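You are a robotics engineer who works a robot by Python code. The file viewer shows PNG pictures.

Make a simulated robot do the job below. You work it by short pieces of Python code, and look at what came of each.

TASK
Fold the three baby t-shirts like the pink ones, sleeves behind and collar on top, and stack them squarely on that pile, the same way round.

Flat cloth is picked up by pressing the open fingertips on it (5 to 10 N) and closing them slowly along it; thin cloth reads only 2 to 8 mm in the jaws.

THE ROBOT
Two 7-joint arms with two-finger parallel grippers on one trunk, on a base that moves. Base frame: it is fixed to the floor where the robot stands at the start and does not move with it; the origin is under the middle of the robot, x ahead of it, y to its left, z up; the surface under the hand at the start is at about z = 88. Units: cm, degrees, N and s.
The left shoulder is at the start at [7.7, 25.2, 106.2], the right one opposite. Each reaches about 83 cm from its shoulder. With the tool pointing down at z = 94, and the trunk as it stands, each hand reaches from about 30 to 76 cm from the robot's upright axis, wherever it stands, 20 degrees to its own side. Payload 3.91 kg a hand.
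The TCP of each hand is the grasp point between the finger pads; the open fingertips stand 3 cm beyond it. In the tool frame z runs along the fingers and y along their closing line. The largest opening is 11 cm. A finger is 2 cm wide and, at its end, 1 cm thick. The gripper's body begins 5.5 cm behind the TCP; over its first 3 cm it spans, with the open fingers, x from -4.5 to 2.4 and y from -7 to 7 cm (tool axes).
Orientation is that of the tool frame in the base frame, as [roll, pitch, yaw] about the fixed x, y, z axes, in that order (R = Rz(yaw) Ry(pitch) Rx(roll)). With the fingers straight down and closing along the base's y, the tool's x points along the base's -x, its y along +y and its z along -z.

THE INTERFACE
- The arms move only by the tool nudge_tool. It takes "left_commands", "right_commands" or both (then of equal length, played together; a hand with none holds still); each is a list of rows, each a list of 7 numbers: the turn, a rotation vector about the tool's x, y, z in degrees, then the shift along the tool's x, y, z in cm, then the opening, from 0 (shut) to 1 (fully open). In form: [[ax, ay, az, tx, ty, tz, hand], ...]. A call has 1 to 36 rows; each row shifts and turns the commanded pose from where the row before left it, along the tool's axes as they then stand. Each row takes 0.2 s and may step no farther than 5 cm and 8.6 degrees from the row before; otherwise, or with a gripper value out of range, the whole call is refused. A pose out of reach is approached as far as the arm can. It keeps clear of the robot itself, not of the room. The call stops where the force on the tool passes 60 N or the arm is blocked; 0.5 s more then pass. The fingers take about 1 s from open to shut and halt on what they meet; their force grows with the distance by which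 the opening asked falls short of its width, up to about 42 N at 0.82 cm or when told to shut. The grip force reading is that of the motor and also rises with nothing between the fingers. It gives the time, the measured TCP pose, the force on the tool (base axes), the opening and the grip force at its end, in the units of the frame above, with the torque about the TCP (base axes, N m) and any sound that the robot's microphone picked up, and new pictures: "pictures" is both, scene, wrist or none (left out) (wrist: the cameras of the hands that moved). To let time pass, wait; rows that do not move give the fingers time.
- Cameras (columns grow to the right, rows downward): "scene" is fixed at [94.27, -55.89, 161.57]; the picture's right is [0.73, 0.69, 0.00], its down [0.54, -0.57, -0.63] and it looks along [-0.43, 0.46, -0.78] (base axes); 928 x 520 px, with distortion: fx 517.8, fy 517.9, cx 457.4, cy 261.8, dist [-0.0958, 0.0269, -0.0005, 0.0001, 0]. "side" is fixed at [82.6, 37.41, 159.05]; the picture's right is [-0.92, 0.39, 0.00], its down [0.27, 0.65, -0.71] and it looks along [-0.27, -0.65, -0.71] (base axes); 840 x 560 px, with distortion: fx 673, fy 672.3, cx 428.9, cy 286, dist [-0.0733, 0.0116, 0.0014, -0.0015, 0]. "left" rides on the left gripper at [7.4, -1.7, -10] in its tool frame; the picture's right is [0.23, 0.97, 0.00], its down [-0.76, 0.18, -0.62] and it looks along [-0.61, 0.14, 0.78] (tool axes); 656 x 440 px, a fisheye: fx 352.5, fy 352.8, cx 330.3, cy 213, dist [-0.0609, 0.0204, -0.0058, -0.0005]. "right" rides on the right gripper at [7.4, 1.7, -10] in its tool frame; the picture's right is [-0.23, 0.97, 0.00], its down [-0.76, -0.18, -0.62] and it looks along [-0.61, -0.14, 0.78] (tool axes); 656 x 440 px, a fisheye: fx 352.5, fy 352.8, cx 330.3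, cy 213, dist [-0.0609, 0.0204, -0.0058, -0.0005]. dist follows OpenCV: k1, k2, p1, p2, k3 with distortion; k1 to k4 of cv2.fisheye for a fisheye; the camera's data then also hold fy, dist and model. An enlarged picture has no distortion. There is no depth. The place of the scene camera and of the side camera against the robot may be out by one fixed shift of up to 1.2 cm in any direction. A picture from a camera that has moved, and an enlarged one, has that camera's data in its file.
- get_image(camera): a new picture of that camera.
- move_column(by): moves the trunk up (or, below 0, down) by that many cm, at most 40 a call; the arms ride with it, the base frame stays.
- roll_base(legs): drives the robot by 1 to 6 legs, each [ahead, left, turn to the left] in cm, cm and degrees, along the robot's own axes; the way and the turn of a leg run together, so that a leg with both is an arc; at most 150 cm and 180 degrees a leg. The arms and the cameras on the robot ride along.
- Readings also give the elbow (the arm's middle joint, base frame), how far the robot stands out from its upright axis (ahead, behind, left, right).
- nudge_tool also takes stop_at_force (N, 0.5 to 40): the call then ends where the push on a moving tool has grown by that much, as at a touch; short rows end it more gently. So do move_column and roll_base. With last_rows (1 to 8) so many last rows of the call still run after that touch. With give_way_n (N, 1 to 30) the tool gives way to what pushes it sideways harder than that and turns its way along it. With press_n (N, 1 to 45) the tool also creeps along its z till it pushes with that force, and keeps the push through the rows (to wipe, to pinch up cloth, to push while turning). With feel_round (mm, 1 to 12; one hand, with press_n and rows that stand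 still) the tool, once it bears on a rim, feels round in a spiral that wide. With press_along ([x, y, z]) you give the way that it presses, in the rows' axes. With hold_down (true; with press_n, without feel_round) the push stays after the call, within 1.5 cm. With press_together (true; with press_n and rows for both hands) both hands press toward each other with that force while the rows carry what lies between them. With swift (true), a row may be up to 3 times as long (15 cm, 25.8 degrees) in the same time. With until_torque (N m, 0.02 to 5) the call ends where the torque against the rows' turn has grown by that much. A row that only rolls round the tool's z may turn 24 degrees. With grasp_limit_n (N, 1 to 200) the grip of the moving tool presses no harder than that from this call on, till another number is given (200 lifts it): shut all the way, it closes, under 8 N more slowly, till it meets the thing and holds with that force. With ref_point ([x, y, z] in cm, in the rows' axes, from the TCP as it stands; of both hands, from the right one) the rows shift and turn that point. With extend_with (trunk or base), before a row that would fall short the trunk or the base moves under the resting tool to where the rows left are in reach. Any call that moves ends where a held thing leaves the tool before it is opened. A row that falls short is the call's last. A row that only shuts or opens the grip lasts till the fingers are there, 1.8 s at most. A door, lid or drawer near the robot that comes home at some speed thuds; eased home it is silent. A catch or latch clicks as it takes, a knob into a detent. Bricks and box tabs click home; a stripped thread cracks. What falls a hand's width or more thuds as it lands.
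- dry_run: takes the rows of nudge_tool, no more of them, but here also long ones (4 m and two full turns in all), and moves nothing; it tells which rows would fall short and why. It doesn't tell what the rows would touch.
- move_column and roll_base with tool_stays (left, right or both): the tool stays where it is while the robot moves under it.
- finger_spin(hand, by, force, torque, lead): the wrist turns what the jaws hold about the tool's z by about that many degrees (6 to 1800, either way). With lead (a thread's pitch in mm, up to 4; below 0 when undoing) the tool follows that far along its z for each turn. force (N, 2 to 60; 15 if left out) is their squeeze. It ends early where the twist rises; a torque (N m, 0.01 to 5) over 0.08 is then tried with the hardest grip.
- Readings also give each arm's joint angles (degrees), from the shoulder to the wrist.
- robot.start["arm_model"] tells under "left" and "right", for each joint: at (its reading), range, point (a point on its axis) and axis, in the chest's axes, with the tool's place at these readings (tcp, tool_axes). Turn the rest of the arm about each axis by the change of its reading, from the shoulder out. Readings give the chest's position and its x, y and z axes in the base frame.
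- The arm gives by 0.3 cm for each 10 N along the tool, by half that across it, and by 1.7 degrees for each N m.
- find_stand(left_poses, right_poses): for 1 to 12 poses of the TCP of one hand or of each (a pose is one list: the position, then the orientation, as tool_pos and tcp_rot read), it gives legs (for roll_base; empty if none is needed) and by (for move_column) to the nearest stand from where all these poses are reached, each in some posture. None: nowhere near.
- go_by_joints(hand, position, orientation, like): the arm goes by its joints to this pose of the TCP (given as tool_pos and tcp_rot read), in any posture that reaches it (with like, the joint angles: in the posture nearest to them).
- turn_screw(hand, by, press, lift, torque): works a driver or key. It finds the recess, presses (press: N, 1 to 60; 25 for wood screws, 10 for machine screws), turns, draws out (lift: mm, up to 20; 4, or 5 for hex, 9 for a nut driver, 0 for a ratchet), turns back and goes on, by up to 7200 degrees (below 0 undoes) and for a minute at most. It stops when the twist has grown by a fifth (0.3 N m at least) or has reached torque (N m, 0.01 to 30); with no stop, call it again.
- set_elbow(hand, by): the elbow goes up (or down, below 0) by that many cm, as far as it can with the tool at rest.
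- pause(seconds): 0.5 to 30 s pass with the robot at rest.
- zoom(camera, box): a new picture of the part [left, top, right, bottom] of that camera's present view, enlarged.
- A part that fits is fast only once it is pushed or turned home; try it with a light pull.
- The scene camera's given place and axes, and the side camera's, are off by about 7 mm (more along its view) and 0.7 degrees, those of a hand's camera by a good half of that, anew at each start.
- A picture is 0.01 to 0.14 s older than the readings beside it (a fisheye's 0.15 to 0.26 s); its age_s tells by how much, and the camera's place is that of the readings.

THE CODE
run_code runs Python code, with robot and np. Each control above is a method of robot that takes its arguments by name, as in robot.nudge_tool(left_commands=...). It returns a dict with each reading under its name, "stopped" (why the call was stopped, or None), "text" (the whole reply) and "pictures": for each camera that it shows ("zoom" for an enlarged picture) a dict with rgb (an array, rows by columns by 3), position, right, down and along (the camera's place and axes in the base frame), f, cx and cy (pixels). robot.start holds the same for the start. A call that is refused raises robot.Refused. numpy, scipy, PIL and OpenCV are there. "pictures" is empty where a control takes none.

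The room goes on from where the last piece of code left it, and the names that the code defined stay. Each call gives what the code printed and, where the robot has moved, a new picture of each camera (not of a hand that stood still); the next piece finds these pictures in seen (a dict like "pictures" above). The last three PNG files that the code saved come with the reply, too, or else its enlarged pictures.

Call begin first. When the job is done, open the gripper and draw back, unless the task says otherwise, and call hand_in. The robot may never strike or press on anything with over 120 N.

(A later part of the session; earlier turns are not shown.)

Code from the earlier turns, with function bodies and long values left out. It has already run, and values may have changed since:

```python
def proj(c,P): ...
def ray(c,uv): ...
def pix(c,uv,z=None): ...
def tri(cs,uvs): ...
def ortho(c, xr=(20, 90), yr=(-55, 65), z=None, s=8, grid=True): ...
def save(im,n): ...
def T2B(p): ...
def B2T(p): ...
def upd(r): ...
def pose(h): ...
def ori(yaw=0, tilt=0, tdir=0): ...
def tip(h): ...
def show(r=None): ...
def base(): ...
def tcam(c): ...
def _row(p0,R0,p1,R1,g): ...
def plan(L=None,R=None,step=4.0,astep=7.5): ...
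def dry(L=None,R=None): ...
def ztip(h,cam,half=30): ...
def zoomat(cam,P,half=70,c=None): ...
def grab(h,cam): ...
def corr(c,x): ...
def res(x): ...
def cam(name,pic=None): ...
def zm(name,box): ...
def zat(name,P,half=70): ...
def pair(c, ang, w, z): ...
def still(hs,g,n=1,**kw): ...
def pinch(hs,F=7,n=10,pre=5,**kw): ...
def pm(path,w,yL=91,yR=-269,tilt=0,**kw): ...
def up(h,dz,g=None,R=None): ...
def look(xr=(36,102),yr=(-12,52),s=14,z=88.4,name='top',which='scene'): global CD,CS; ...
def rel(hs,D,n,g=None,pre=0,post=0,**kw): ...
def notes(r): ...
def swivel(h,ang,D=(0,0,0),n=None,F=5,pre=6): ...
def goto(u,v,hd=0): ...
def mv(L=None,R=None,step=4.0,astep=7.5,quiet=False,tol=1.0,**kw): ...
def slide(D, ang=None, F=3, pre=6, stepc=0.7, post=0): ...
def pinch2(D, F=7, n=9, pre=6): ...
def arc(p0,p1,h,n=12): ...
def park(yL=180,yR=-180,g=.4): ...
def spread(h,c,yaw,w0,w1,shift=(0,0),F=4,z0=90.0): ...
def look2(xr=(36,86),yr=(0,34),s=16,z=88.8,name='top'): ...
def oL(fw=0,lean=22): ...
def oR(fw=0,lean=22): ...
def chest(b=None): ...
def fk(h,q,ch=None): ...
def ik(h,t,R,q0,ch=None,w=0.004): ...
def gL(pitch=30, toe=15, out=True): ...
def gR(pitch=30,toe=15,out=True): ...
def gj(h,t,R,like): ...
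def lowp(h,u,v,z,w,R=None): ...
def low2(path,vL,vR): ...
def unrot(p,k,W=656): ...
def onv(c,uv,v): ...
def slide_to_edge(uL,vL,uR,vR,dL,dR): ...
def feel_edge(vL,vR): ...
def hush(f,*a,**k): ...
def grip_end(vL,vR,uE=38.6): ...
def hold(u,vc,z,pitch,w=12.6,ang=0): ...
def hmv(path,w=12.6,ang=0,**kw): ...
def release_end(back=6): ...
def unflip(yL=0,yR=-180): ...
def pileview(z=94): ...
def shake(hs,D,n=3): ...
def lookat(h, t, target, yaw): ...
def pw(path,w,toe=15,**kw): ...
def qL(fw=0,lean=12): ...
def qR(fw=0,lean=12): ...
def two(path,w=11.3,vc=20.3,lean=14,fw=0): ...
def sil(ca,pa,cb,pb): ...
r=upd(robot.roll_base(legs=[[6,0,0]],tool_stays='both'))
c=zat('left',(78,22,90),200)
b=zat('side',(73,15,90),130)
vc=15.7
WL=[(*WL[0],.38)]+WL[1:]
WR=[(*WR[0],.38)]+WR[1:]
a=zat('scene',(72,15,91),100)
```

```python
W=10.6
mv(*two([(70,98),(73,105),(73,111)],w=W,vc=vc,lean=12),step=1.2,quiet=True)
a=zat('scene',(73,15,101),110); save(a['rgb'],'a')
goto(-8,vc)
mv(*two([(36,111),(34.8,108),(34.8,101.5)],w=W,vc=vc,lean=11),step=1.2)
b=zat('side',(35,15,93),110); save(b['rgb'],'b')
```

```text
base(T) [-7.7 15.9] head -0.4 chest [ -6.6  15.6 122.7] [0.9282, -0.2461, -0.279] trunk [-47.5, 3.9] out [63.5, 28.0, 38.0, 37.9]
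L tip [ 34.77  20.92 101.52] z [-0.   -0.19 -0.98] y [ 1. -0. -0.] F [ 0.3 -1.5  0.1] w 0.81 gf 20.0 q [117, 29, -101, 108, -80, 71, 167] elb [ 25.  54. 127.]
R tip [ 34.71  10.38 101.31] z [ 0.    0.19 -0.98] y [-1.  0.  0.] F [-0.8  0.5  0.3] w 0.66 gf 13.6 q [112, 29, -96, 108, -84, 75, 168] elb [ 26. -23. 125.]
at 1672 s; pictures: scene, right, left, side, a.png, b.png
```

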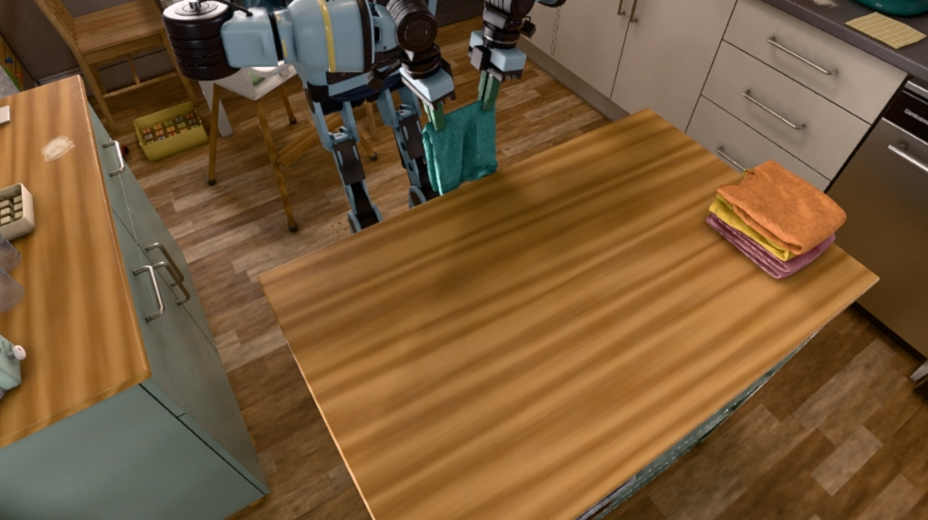

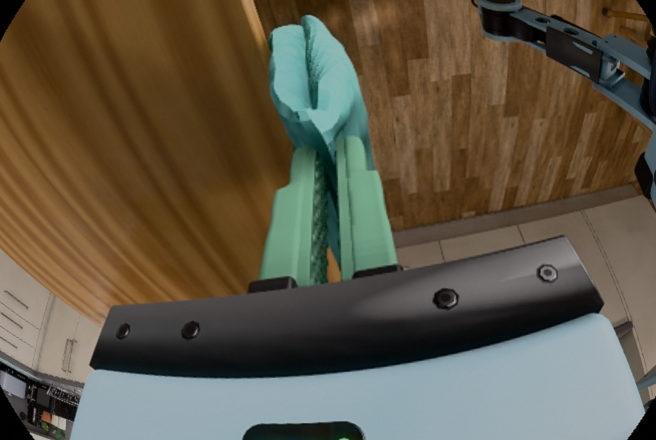

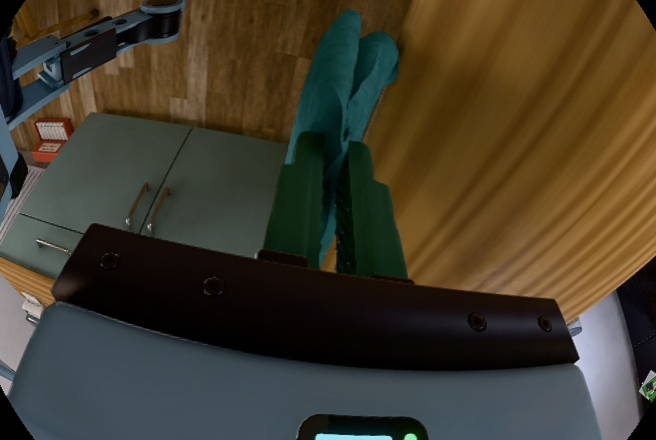

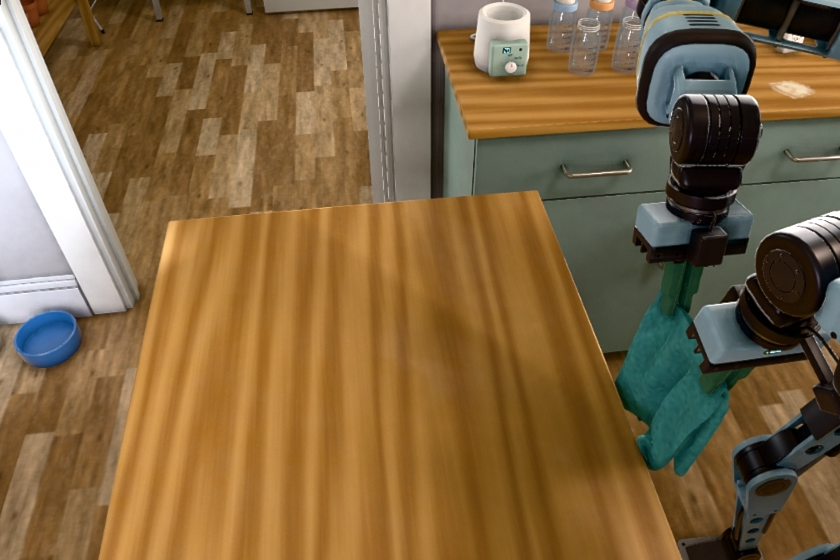

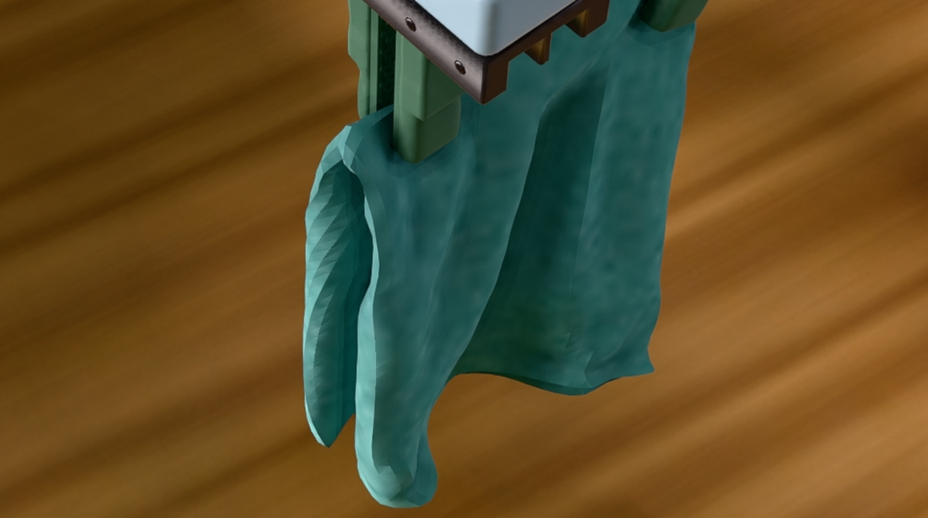

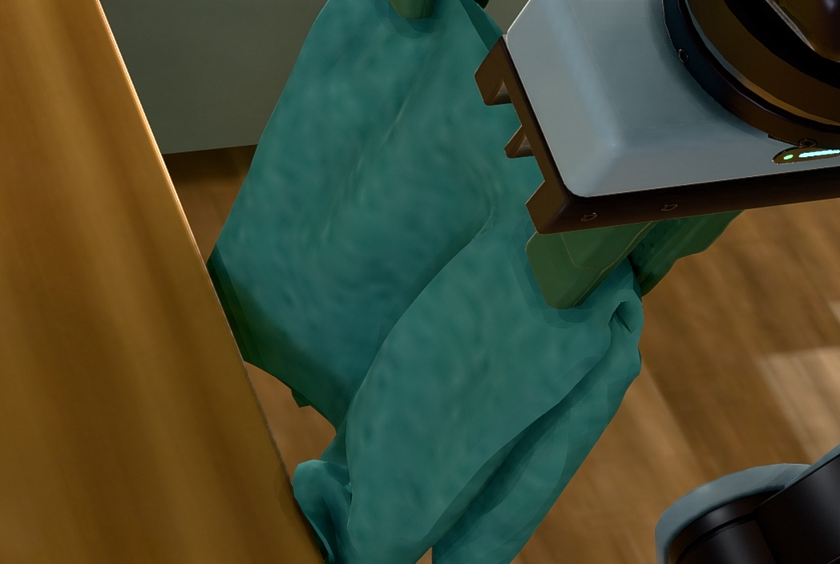

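```python
mv(*two([(41,100.5),(46,98)],w=W,vc=vc,lean=11),step=1.0,quiet=True)
b=zat('side',(42,15,92),110); save(b['rgb'],'b')
mv(*two([(50,94.8),(53.2,90.5)],w=W,vc=vc,lean=11,fw=3),step=1.0)
a=zat('scene',(47,15,90),100); save(a['rgb'],'a')
```

```text
L tip [53.35 20.93 90.58] z [ 0.05 -0.2  -0.98] y [1.   0.   0.05] F [-0.8  0.6  0.4] w 0.81 gf 21.1 q [101, 11, -101, 55, -81, 68, 132] elb [ 29.  44. 119.]
R tip [53.19 10.29 90.41] z [ 0.06  0.19 -0.98] y [-1.    0.   -0.06] F [-0.2  0.7  0.7] w 0.65 gf 14.2 q [99, 10, -96, 53, -85, 70, 132] elb [ 28. -13. 118.]
at 1678 s; pictures: scene, right, left, side, b.png, a.png
```

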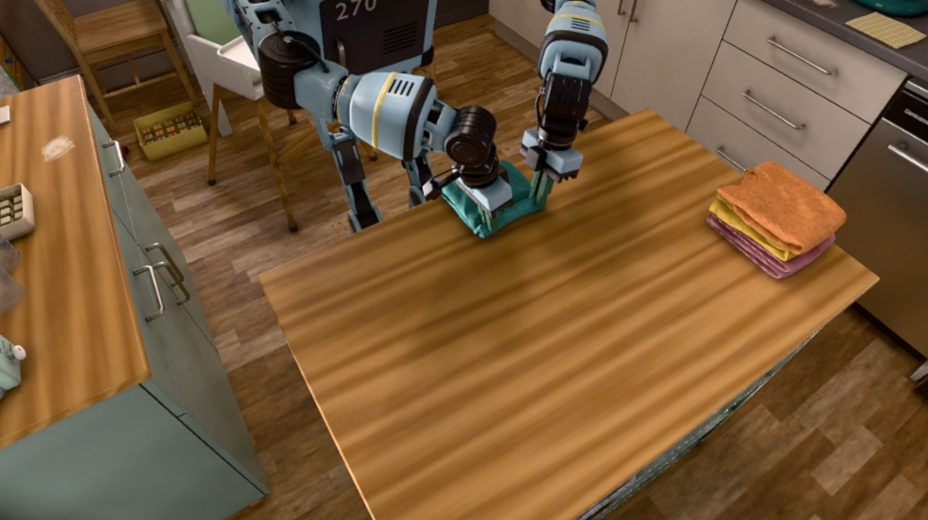

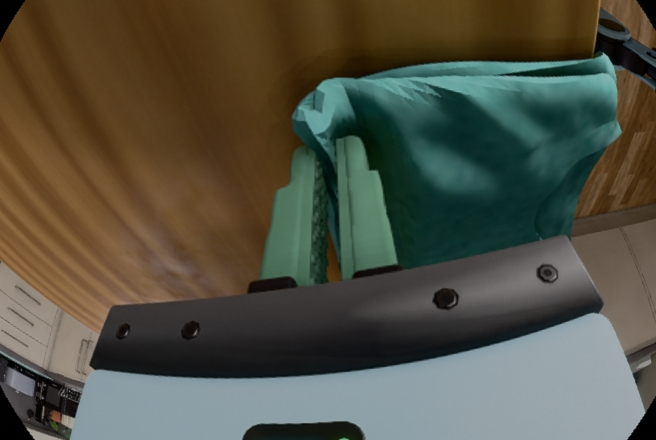

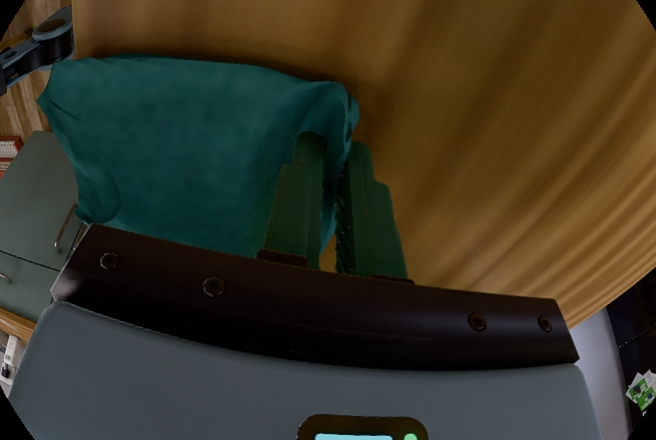

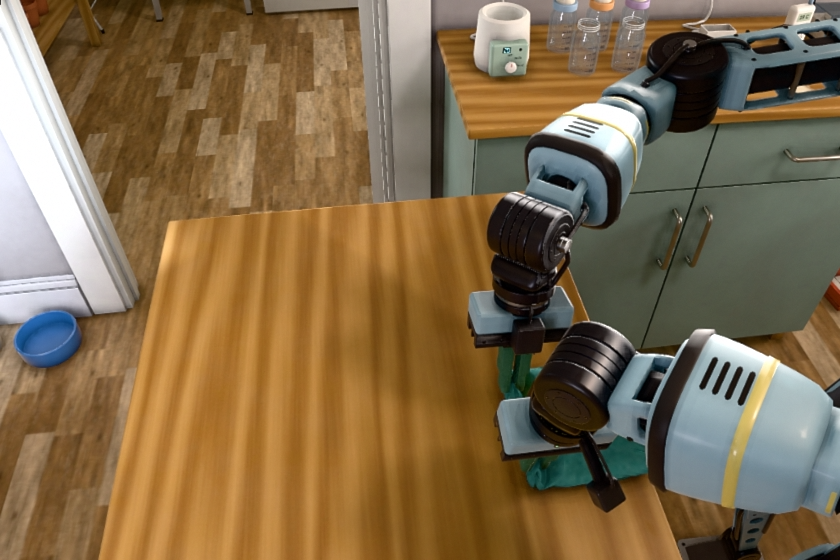

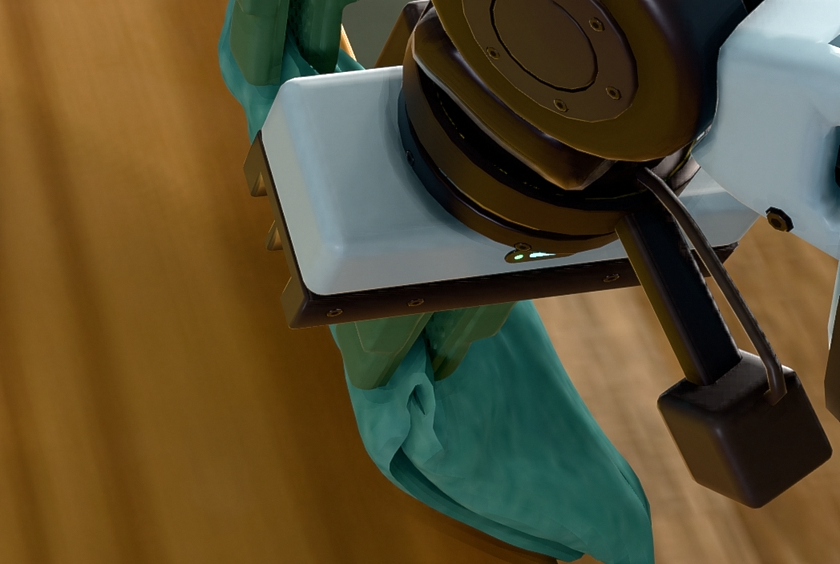

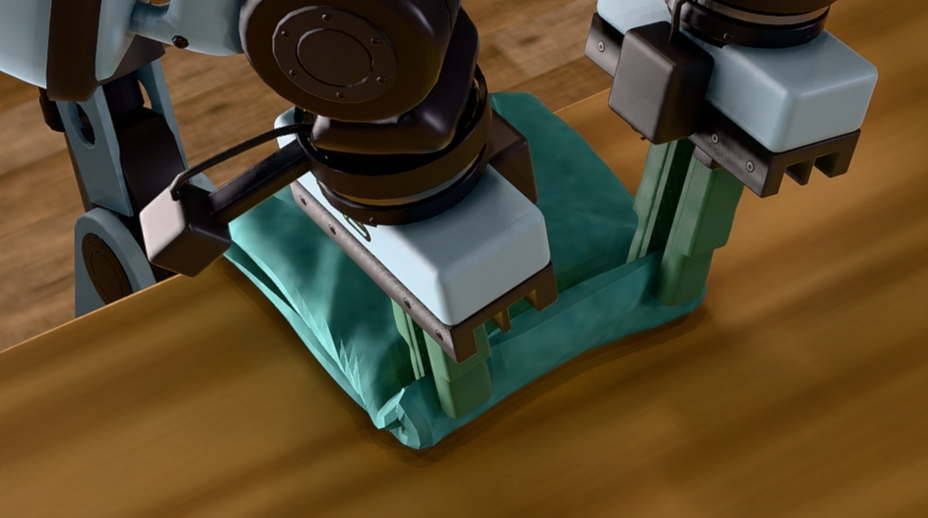

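```python
mv(*two([(53.6,90.1)],w=W,vc=vc,lean=11,fw=6),step=.6,quiet=True)
rel('LR',(1.1,0,0),4,g=.26,post=2)
rel('LR',(1.5,0,.8),3)
rel('LR',(1.5,0,.3),3)
mv(*two([(55,97),(44,108)],w=40,vc=vc,lean=10,fw=3),step=3,quiet=True)
look((32,62),(0,32),26,z=89.7);
b=zat('side',(46,15,90),120); save(ortho(b,(32,62),(0,32),89.7,26),'b')
a=zat('scene',(46,15,90),70); save(a['rgb'],'a')
```

```text
L tip [54.54 21.   90.09] z [ 0.1  -0.18 -0.98] y [1.  0.  0.1] F [-0.9  0.4  0.1] w 2.9 gf 0.0 q [100, 10, -102, 52, -82, 66, 131] elb [ 28.  43. 118.]
R tip [54.75 10.5  90.15] z [ 0.1   0.19 -0.98] y [-0.99  0.   -0.1 ] F [0.1 0.2 0.1] w 2.84 gf 0.2 q [98, 8, -96, 50, -86, 68, 130] elb [ 28. -12. 117.]
L tip [56.07 20.96 91.09] z [ 0.1  -0.18 -0.98] y [1.  0.  0.1] F [-0.5  0.7  0.3] w 2.9 gf 0.1 q [100, 7, -100, 45, -81, 67, 127] elb [ 29.  42. 118.]
R tip [56.3  10.46 90.91] z [ 0.1   0.19 -0.98] y [-0.99  0.   -0.1 ] F [-0.5  0.3  0.2] w 2.84 gf 0.0 q [98, 5, -95, 42, -85, 69, 125] elb [ 28. -10. 117.]
L tip [57.51 21.06 91.3 ] z [ 0.1  -0.18 -0.98] y [1.  0.  0.1] F [-0.1 -0.   0.5] w 2.9 gf 0.1 q [100, 3, -99, 36, -80, 69, 121] elb [ 28.  39. 118.]
R tip [57.63 10.57 91.21] z [ 0.1   0.19 -0.98] y [-0.99  0.   -0.1 ] F [ 0.8  0.3 -0.3] w 2.84 gf 0.0 q [98, 0, -94, 32, -84, 70, 119] elb [ 28.  -7. 117.]
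at 1685 s; pictures: scene, right, left, side, top.png, b.png, a.png
```

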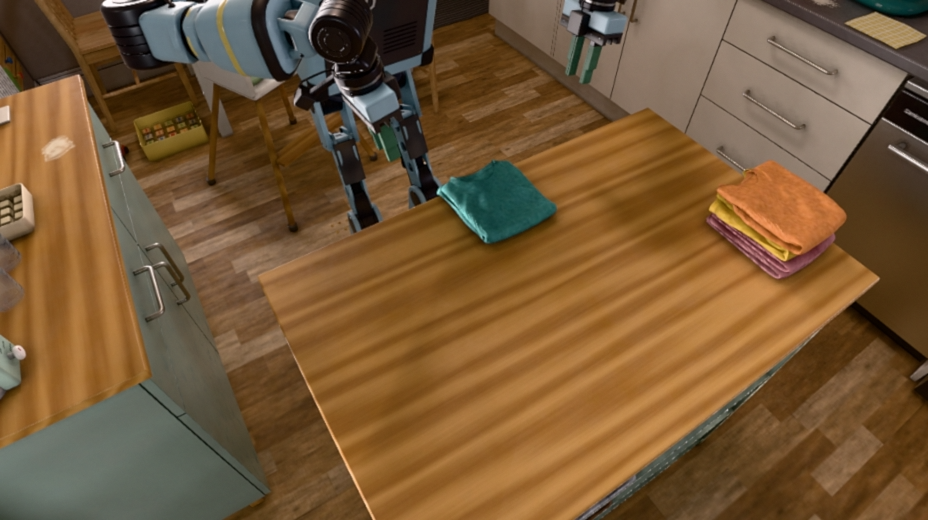

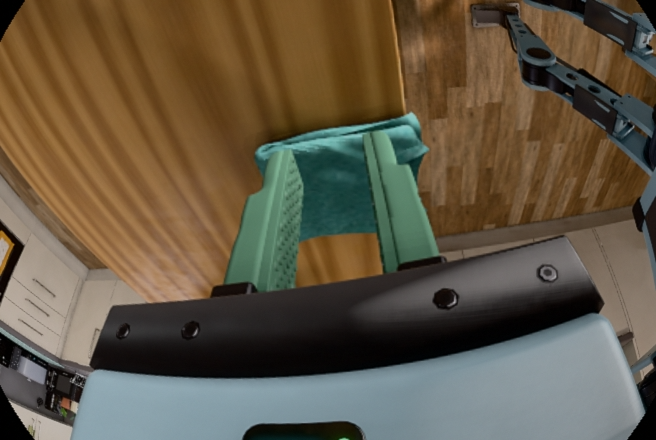

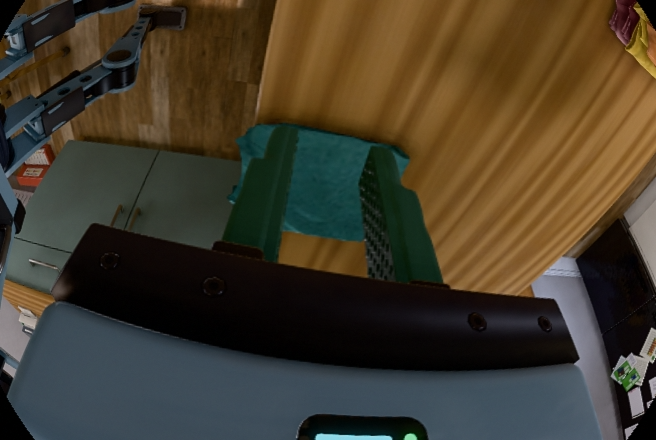

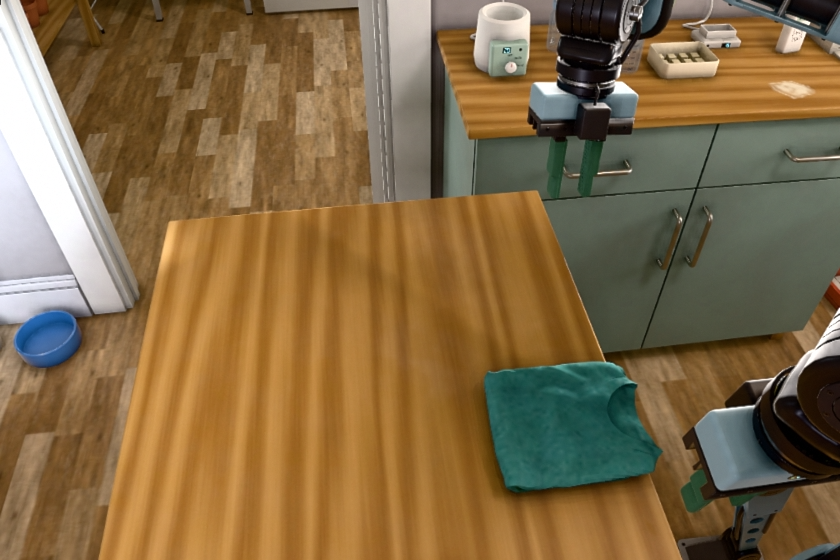

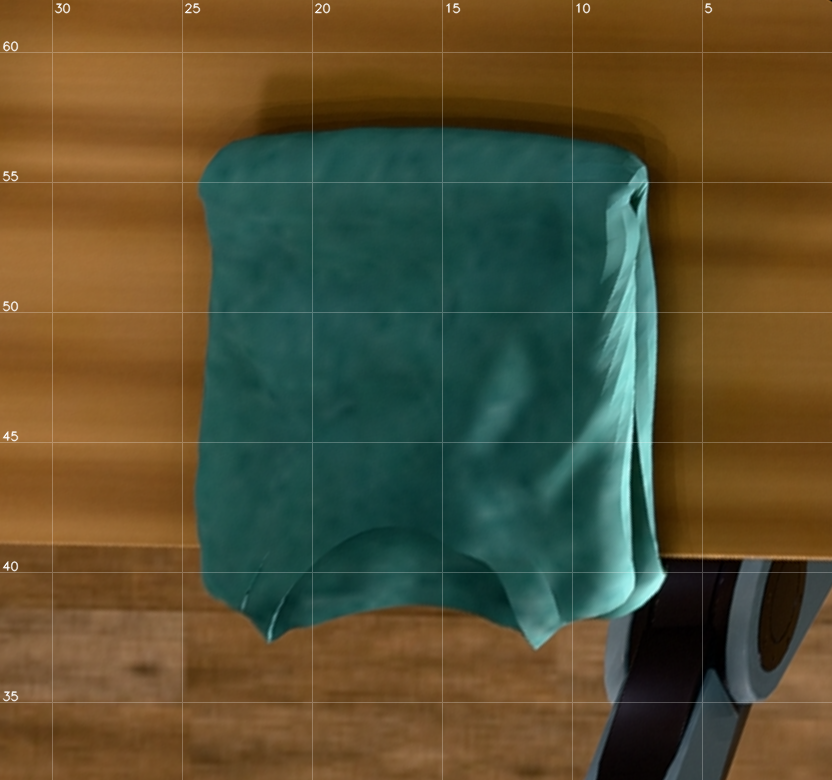

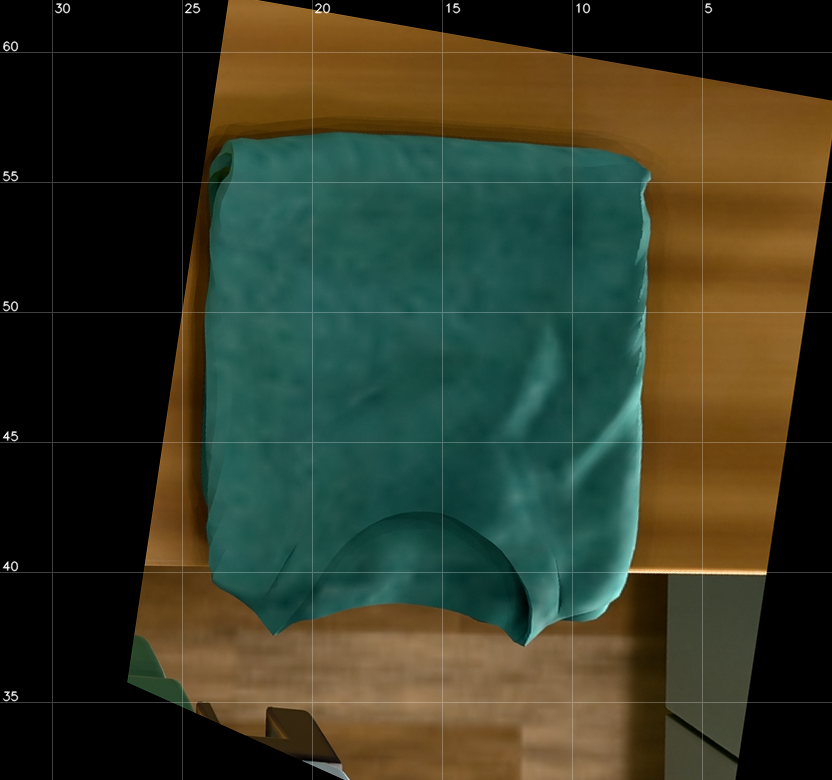

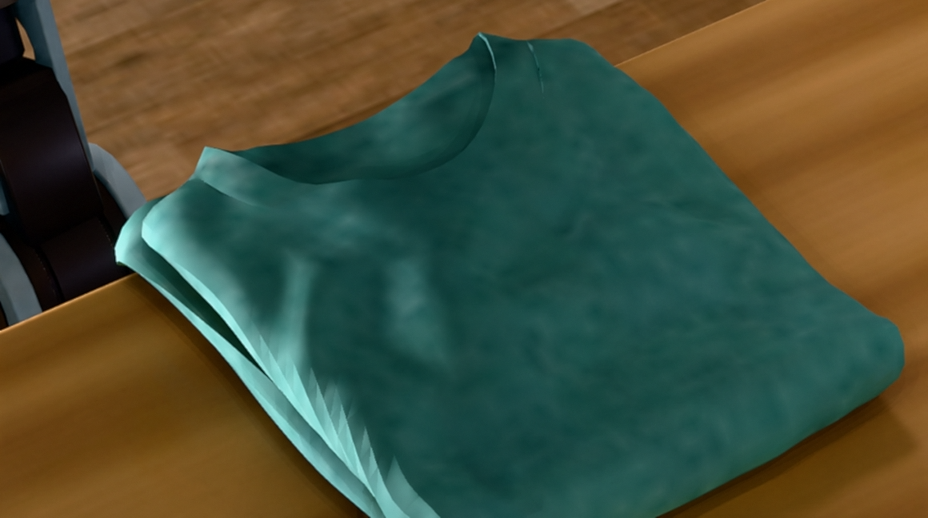

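```python
vc=15.6
mv(*two([(46,110)],w=44,vc=vc,lean=10,fw=3),step=3,quiet=True)
gj('L',(48,vc+20,108),gL(25),[70,35,-65,115,10,-70,-15])
gj('R',(48,vc-20,108),gR(25),[70,35,-65,115,10,-70,-15]); show()
mv(L=[((34,vc+12,98),gL(25),.6),((31,vc+8,90),gL(20),.8)],R=[((34,vc-12,98),gR(25),.6),((31,vc-8,90),gR(20),.8)],step=2.5,quiet=True)
c=zat('left',(39,vc+3,89),130); save(c['rgb'],'c')
d=zat('right',(39,vc-3,89),130); save(d['rgb'],'d')
```

```text
ik [ 74.  57. -63. 128.  23. -60. -29.] 0.0
ik [ 75.  56. -63. 127.  23. -60. -29.] 0.0
L tip [ 48.    35.57 107.99] z [ 0.88 -0.23 -0.42] y [ 0.41 -0.11  0.91] F [ 0.6 -0.8  0. ] w 2.9 gf 0.1 q [74, 57, -61, 128, 23, -61, -29] elb [ 13.  67. 112.]
R tip [ 47.95  -4.45 108.04] z [ 0.88  0.23 -0.42] y [-0.41 -0.11 -0.91] F [-0.2  0.5  0.3] w 2.84 gf 0.1 q [74, 56, -61, 127, 23, -61, -30] elb [ 13. -36. 112.]
at 1698 s; pictures: scene, right, left, side, c.png, d.png
```

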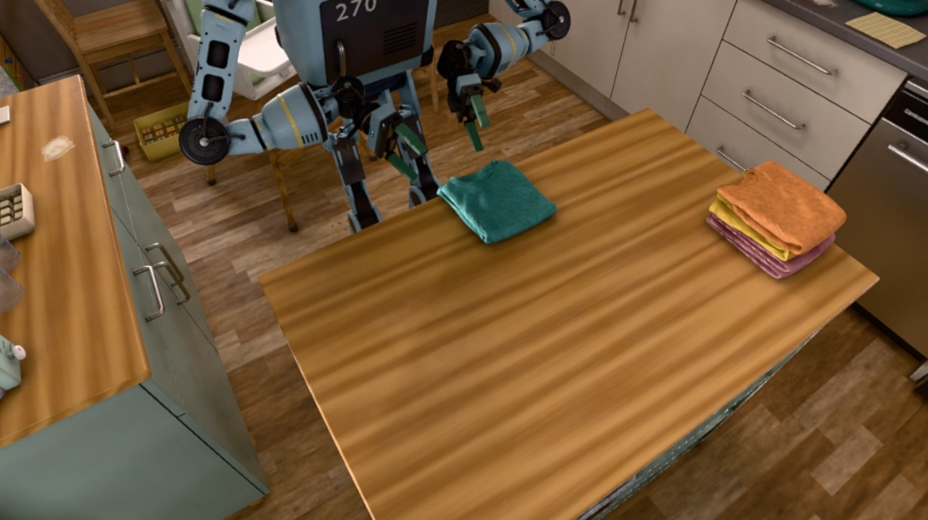

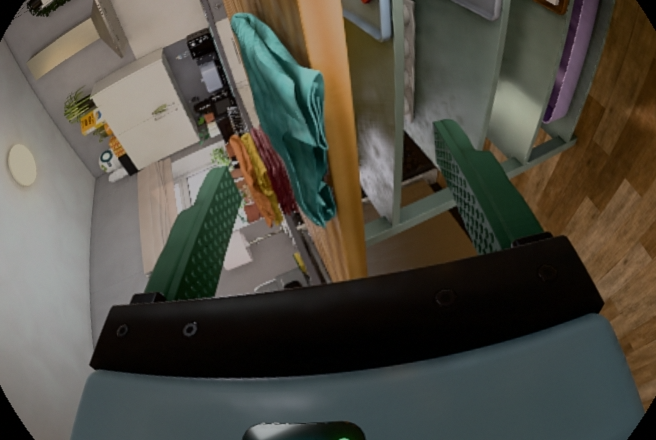

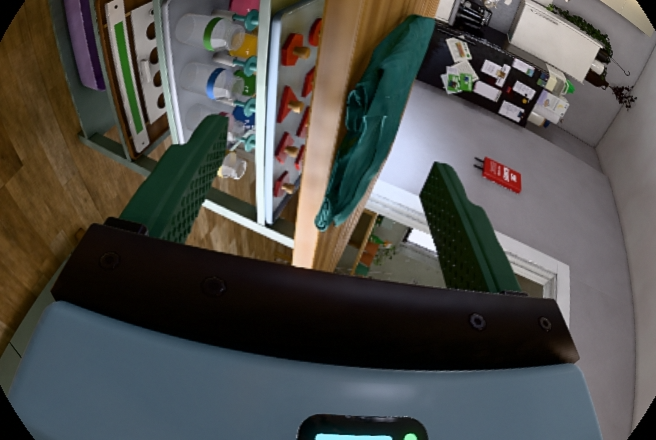

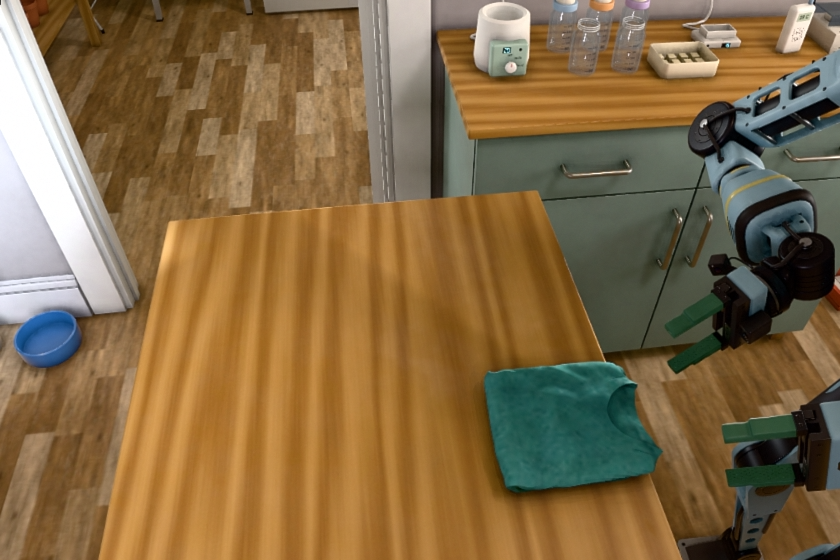

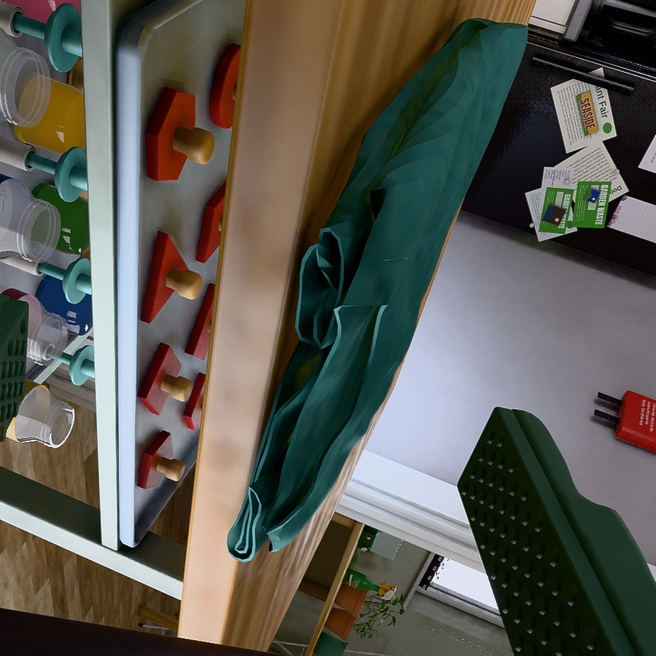

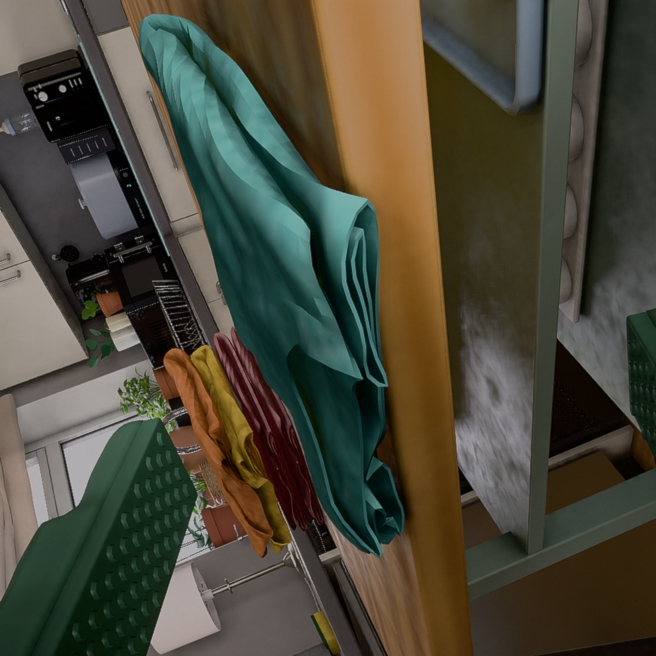

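```python
print('R hem',tri([c,d],[(240,560),(370,203)]))
print('L hem',tri([c,d],[(322,230),(400,537)]), tri([c,d],[(305,250),(404,522)]),tri([c,d],[(322,345),(380,465)]))
print('L collar tip',tri([c,d],[(386,307),(380,553)]),tri([c,d],[(338,307),(380,553)]))
print('R collar tip',tri([c,d],[(275,548),(360,378)]))
```

```text
R hem (array([38.29576446,  7.50273326, 87.79120736]), [0.2692046864276768, 0.2692046864276784])
L hem (array([39.13844776, 22.77570677, 88.36003184]), [0.04150873500468173, 0.04150873500470983]) (array([39.19499254, 21.9920621 , 88.01706795]), [0.009311753892912602, 0.009311753892898084]) (array([39.6815619 , 18.6187636 , 88.72012499]), [0.32493020062263556, 0.3249302006226299])
L collar tip (array([38.13408841, 21.79006207, 90.16295455]), [0.649537800327299, 0.6495378003272637]) (array([37.88173703, 21.53115144, 89.56787468]), [0.017183920904553274, 0.017183920904538068])
R collar tip (array([36.71017811, 11.51285785, 89.41173819]), [0.29692133083628175, 0.2969213308362861])
at 1698 s; pictures: none, as the robot has not moved
```

```python
slide_to_edge(47.5,vc+5,47.5,vc-5,-2.0,-1.7)
c=zat('left',(38,vc+3,89),130); save(c['rgb'],'c')
d=zat('right',(38,vc-3,89),130); save(d['rgb'],'d')
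b=zat('side',(46,15,90),120); save(ortho(b,(32,62),(0,32),89.7,26),'b')
```

```text
STOPPED: stopped in row 8 (left hand): the force on the tool changed by as much as was asked; the commanded pose now lies on the row's line, as far along as the tool got
L tip [47.33 20.7  89.57] z [ 0.53 -0.22 -0.82] y [ 0.76 -0.3   0.57] F [ 0.5 -1.2  2.7] w 0.01 gf 32.6 q [68, 25, -67, 101, 33, -74, -45] elb [ 21.  52. 104.]
R tip [47.51 10.45 91.93] z [ 0.53  0.22 -0.82] y [-0.76 -0.31 -0.57] F [ 0.3 -0.1  0.1] w 0.0 gf 22.8 q [71, 24, -66, 102, 35, -77, -45] elb [ 21. -21. 105.]
STOPPED: stopped in row 8 (right hand): the force on the tool changed by as much as was asked; the commanded pose now lies on the row's line, as far along as the tool got
L tip [47.3  20.69 89.62] z [ 0.53 -0.22 -0.82] y [ 0.76 -0.3   0.57] F [-0.2 -0.1  2.2] w 0.01 gf 32.9 q [68, 25, -67, 101, 33, -74, -45] elb [ 21.  52. 104.]
R tip [47.47 10.62 89.45] z [ 0.53  0.22 -0.82] y [-0.76 -0.3  -0.58] F [0.7 0.2 2.4] w 0.0 gf 23.1 q [69, 24, -68, 100, 33, -74, -45] elb [ 21. -21. 104.]
L tip [47.32 20.7  89.52] z [ 0.53 -0.22 -0.82] y [ 0.76 -0.31  0.58] F [ 0.9 -0.3  2.6] w 0.01 gf 32.8 q [68, 25, -67, 101, 33, -74, -45] elb [ 21.  52. 104.]
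R tip [47.46 10.61 89.44] z [ 0.53  0.22 -0.82] y [-0.76 -0.3  -0.58] F [0.4 0.3 2.8] w 0.0 gf 22.7 q [69, 24, -68, 100, 33, -74, -45] elb [ 21. -21. 104.]
L tip [45.45 20.54 89.43] z [ 0.53 -0.22 -0.82] y [ 0.76 -0.31  0.58] F [ 1.5 -0.6  3.1] w 0.01 gf 32.4 q [67, 26, -67, 105, 32, -76, -42] elb [ 20.  53. 104.]
R tip [45.79 10.6  89.47] z [ 0.53  0.22 -0.82] y [-0.76 -0.3  -0.58] F [ 0.7 -0.1  2.1] w 0.0 gf 23.1 q [68, 25, -68, 103, 32, -75, -43] elb [ 20. -21. 103.]
at 1711 s; pictures: scene, right, left, side, c.png, d.png, b.png
```

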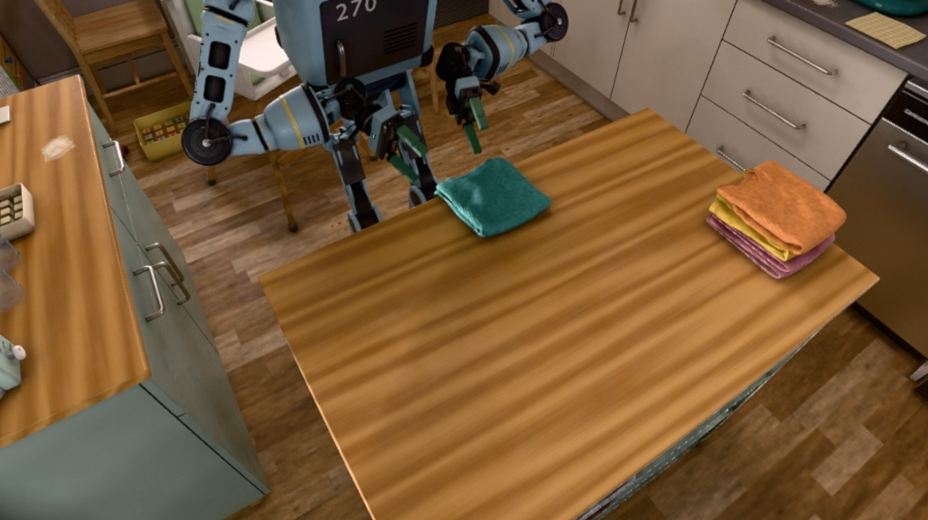

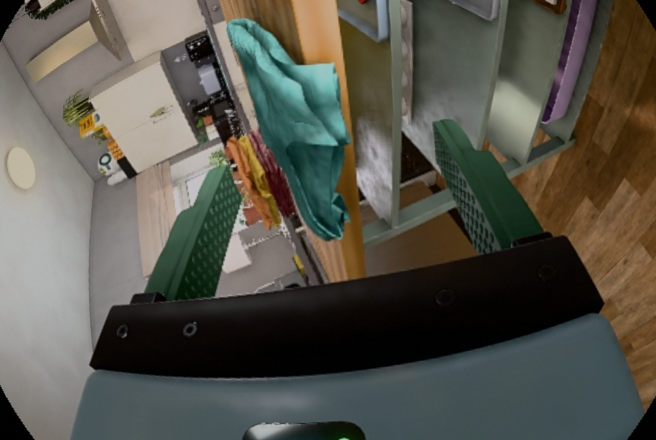

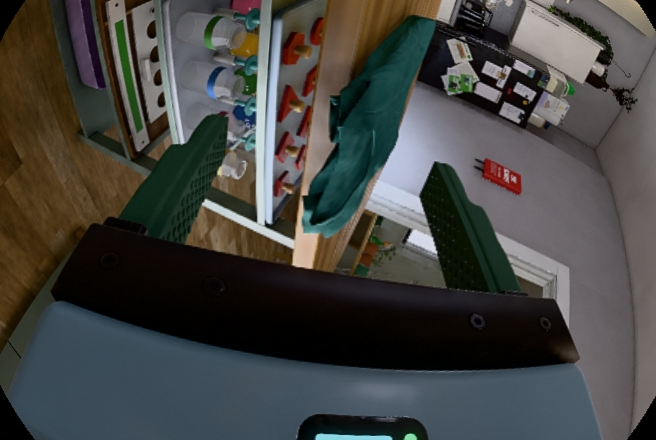

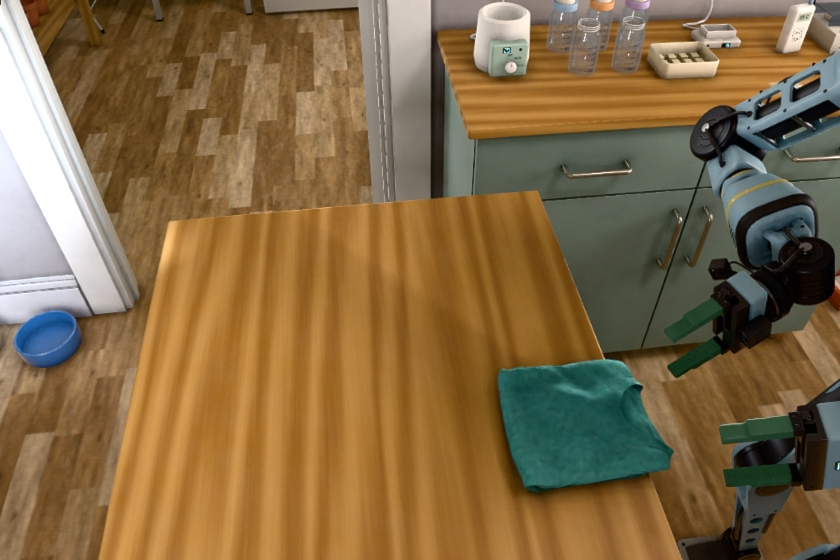

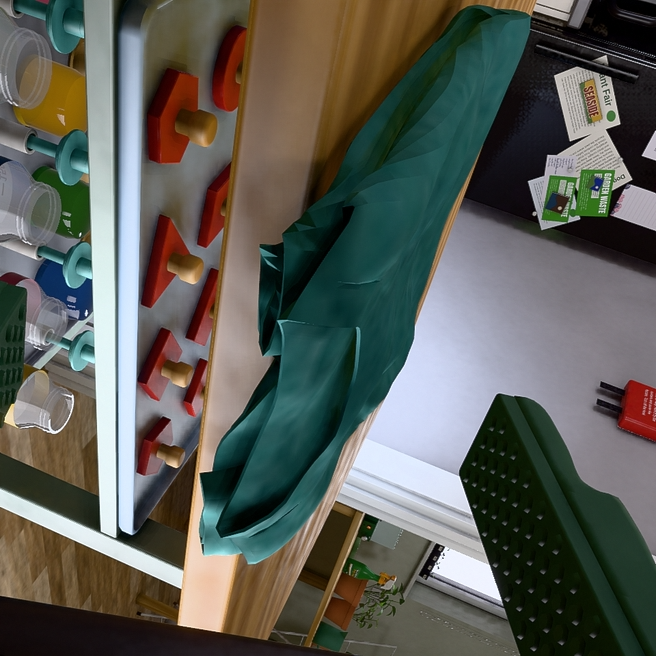

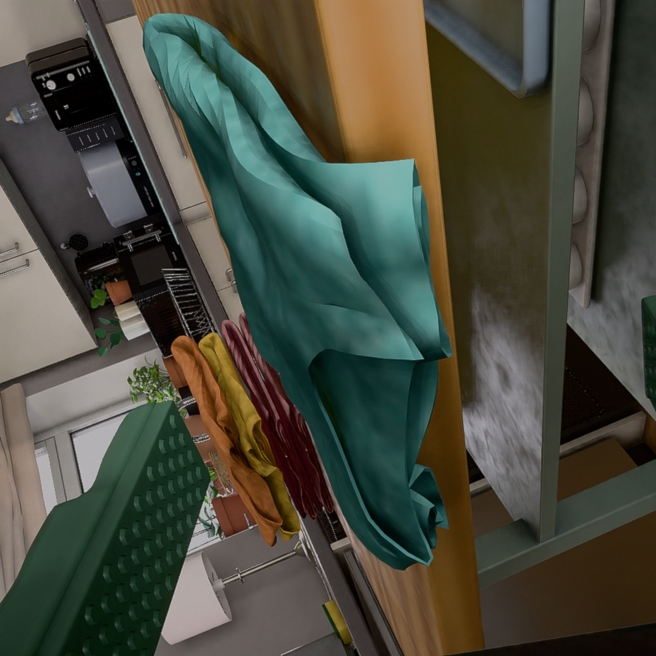

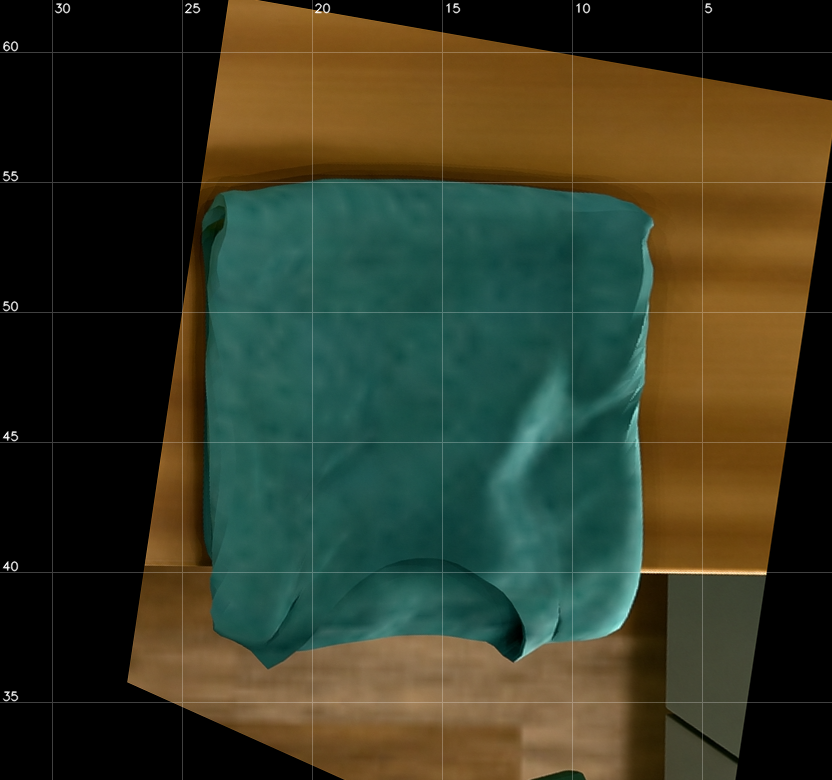

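```python
print('R hem',tri([c,d],[(203,555),(415,160)]),tri([c,d],[(200,475),(450,357)]))
print('L hem',tri([c,d],[(260,245),(447,525)]),tri([c,d],[(262,352),(430,468)]))
vL,vR=vc+6.2,vc-6.2
mv([lowp('L',32.5,vL+1,85.4,8.5),lowp('L',38.6,vL,85.4,8.5)],[lowp('R',32.5,vR-1,84.6,8.5),lowp('R',38.5,vR,84.6,8.5)],step=1,stop_at_force=6)
c=zat('left',(38,vc+4,88),130); save(c['rgb'],'c')
d=zat('right',(38,vc-4,88),130); save(d['rgb'],'d')
```

```text
R hem (array([37.2820132 ,  6.94319876, 86.43808936]), [0.13846029190872497, 0.13846029190873213]) (array([36.64493165, 12.79257193, 86.23990847]), [0.03221809660088737, 0.03221809660089431])
L hem (array([37.48124761, 21.96337253, 86.86368474]), [0.03691042488724512, 0.036910424887222786]) (array([37.5899776 , 18.35079457, 87.27785071]), [0.1707135186272454, 0.1707135186272599])
L tip [40.26 21.55 89.46] z [ 0.91 -0.24 -0.34] y [ 0.33 -0.09  0.94] F [-0.3 -0.7  0.1] w 8.56 gf 0.1 q [49, 34, -77, 118, -27, -66, -12] elb [12. 57. 98.]
R tip [40.07  9.8  88.56] z [ 0.91  0.24 -0.34] y [-0.33 -0.09 -0.94] F [-0.3 -0.2 -0.6] w 8.51 gf 0.1 q [49, 33, -78, 117, -28, -65, -11] elb [ 12. -25.  98.]
at 1715 s; pictures: scene, right, left, side, c.png, d.png
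```

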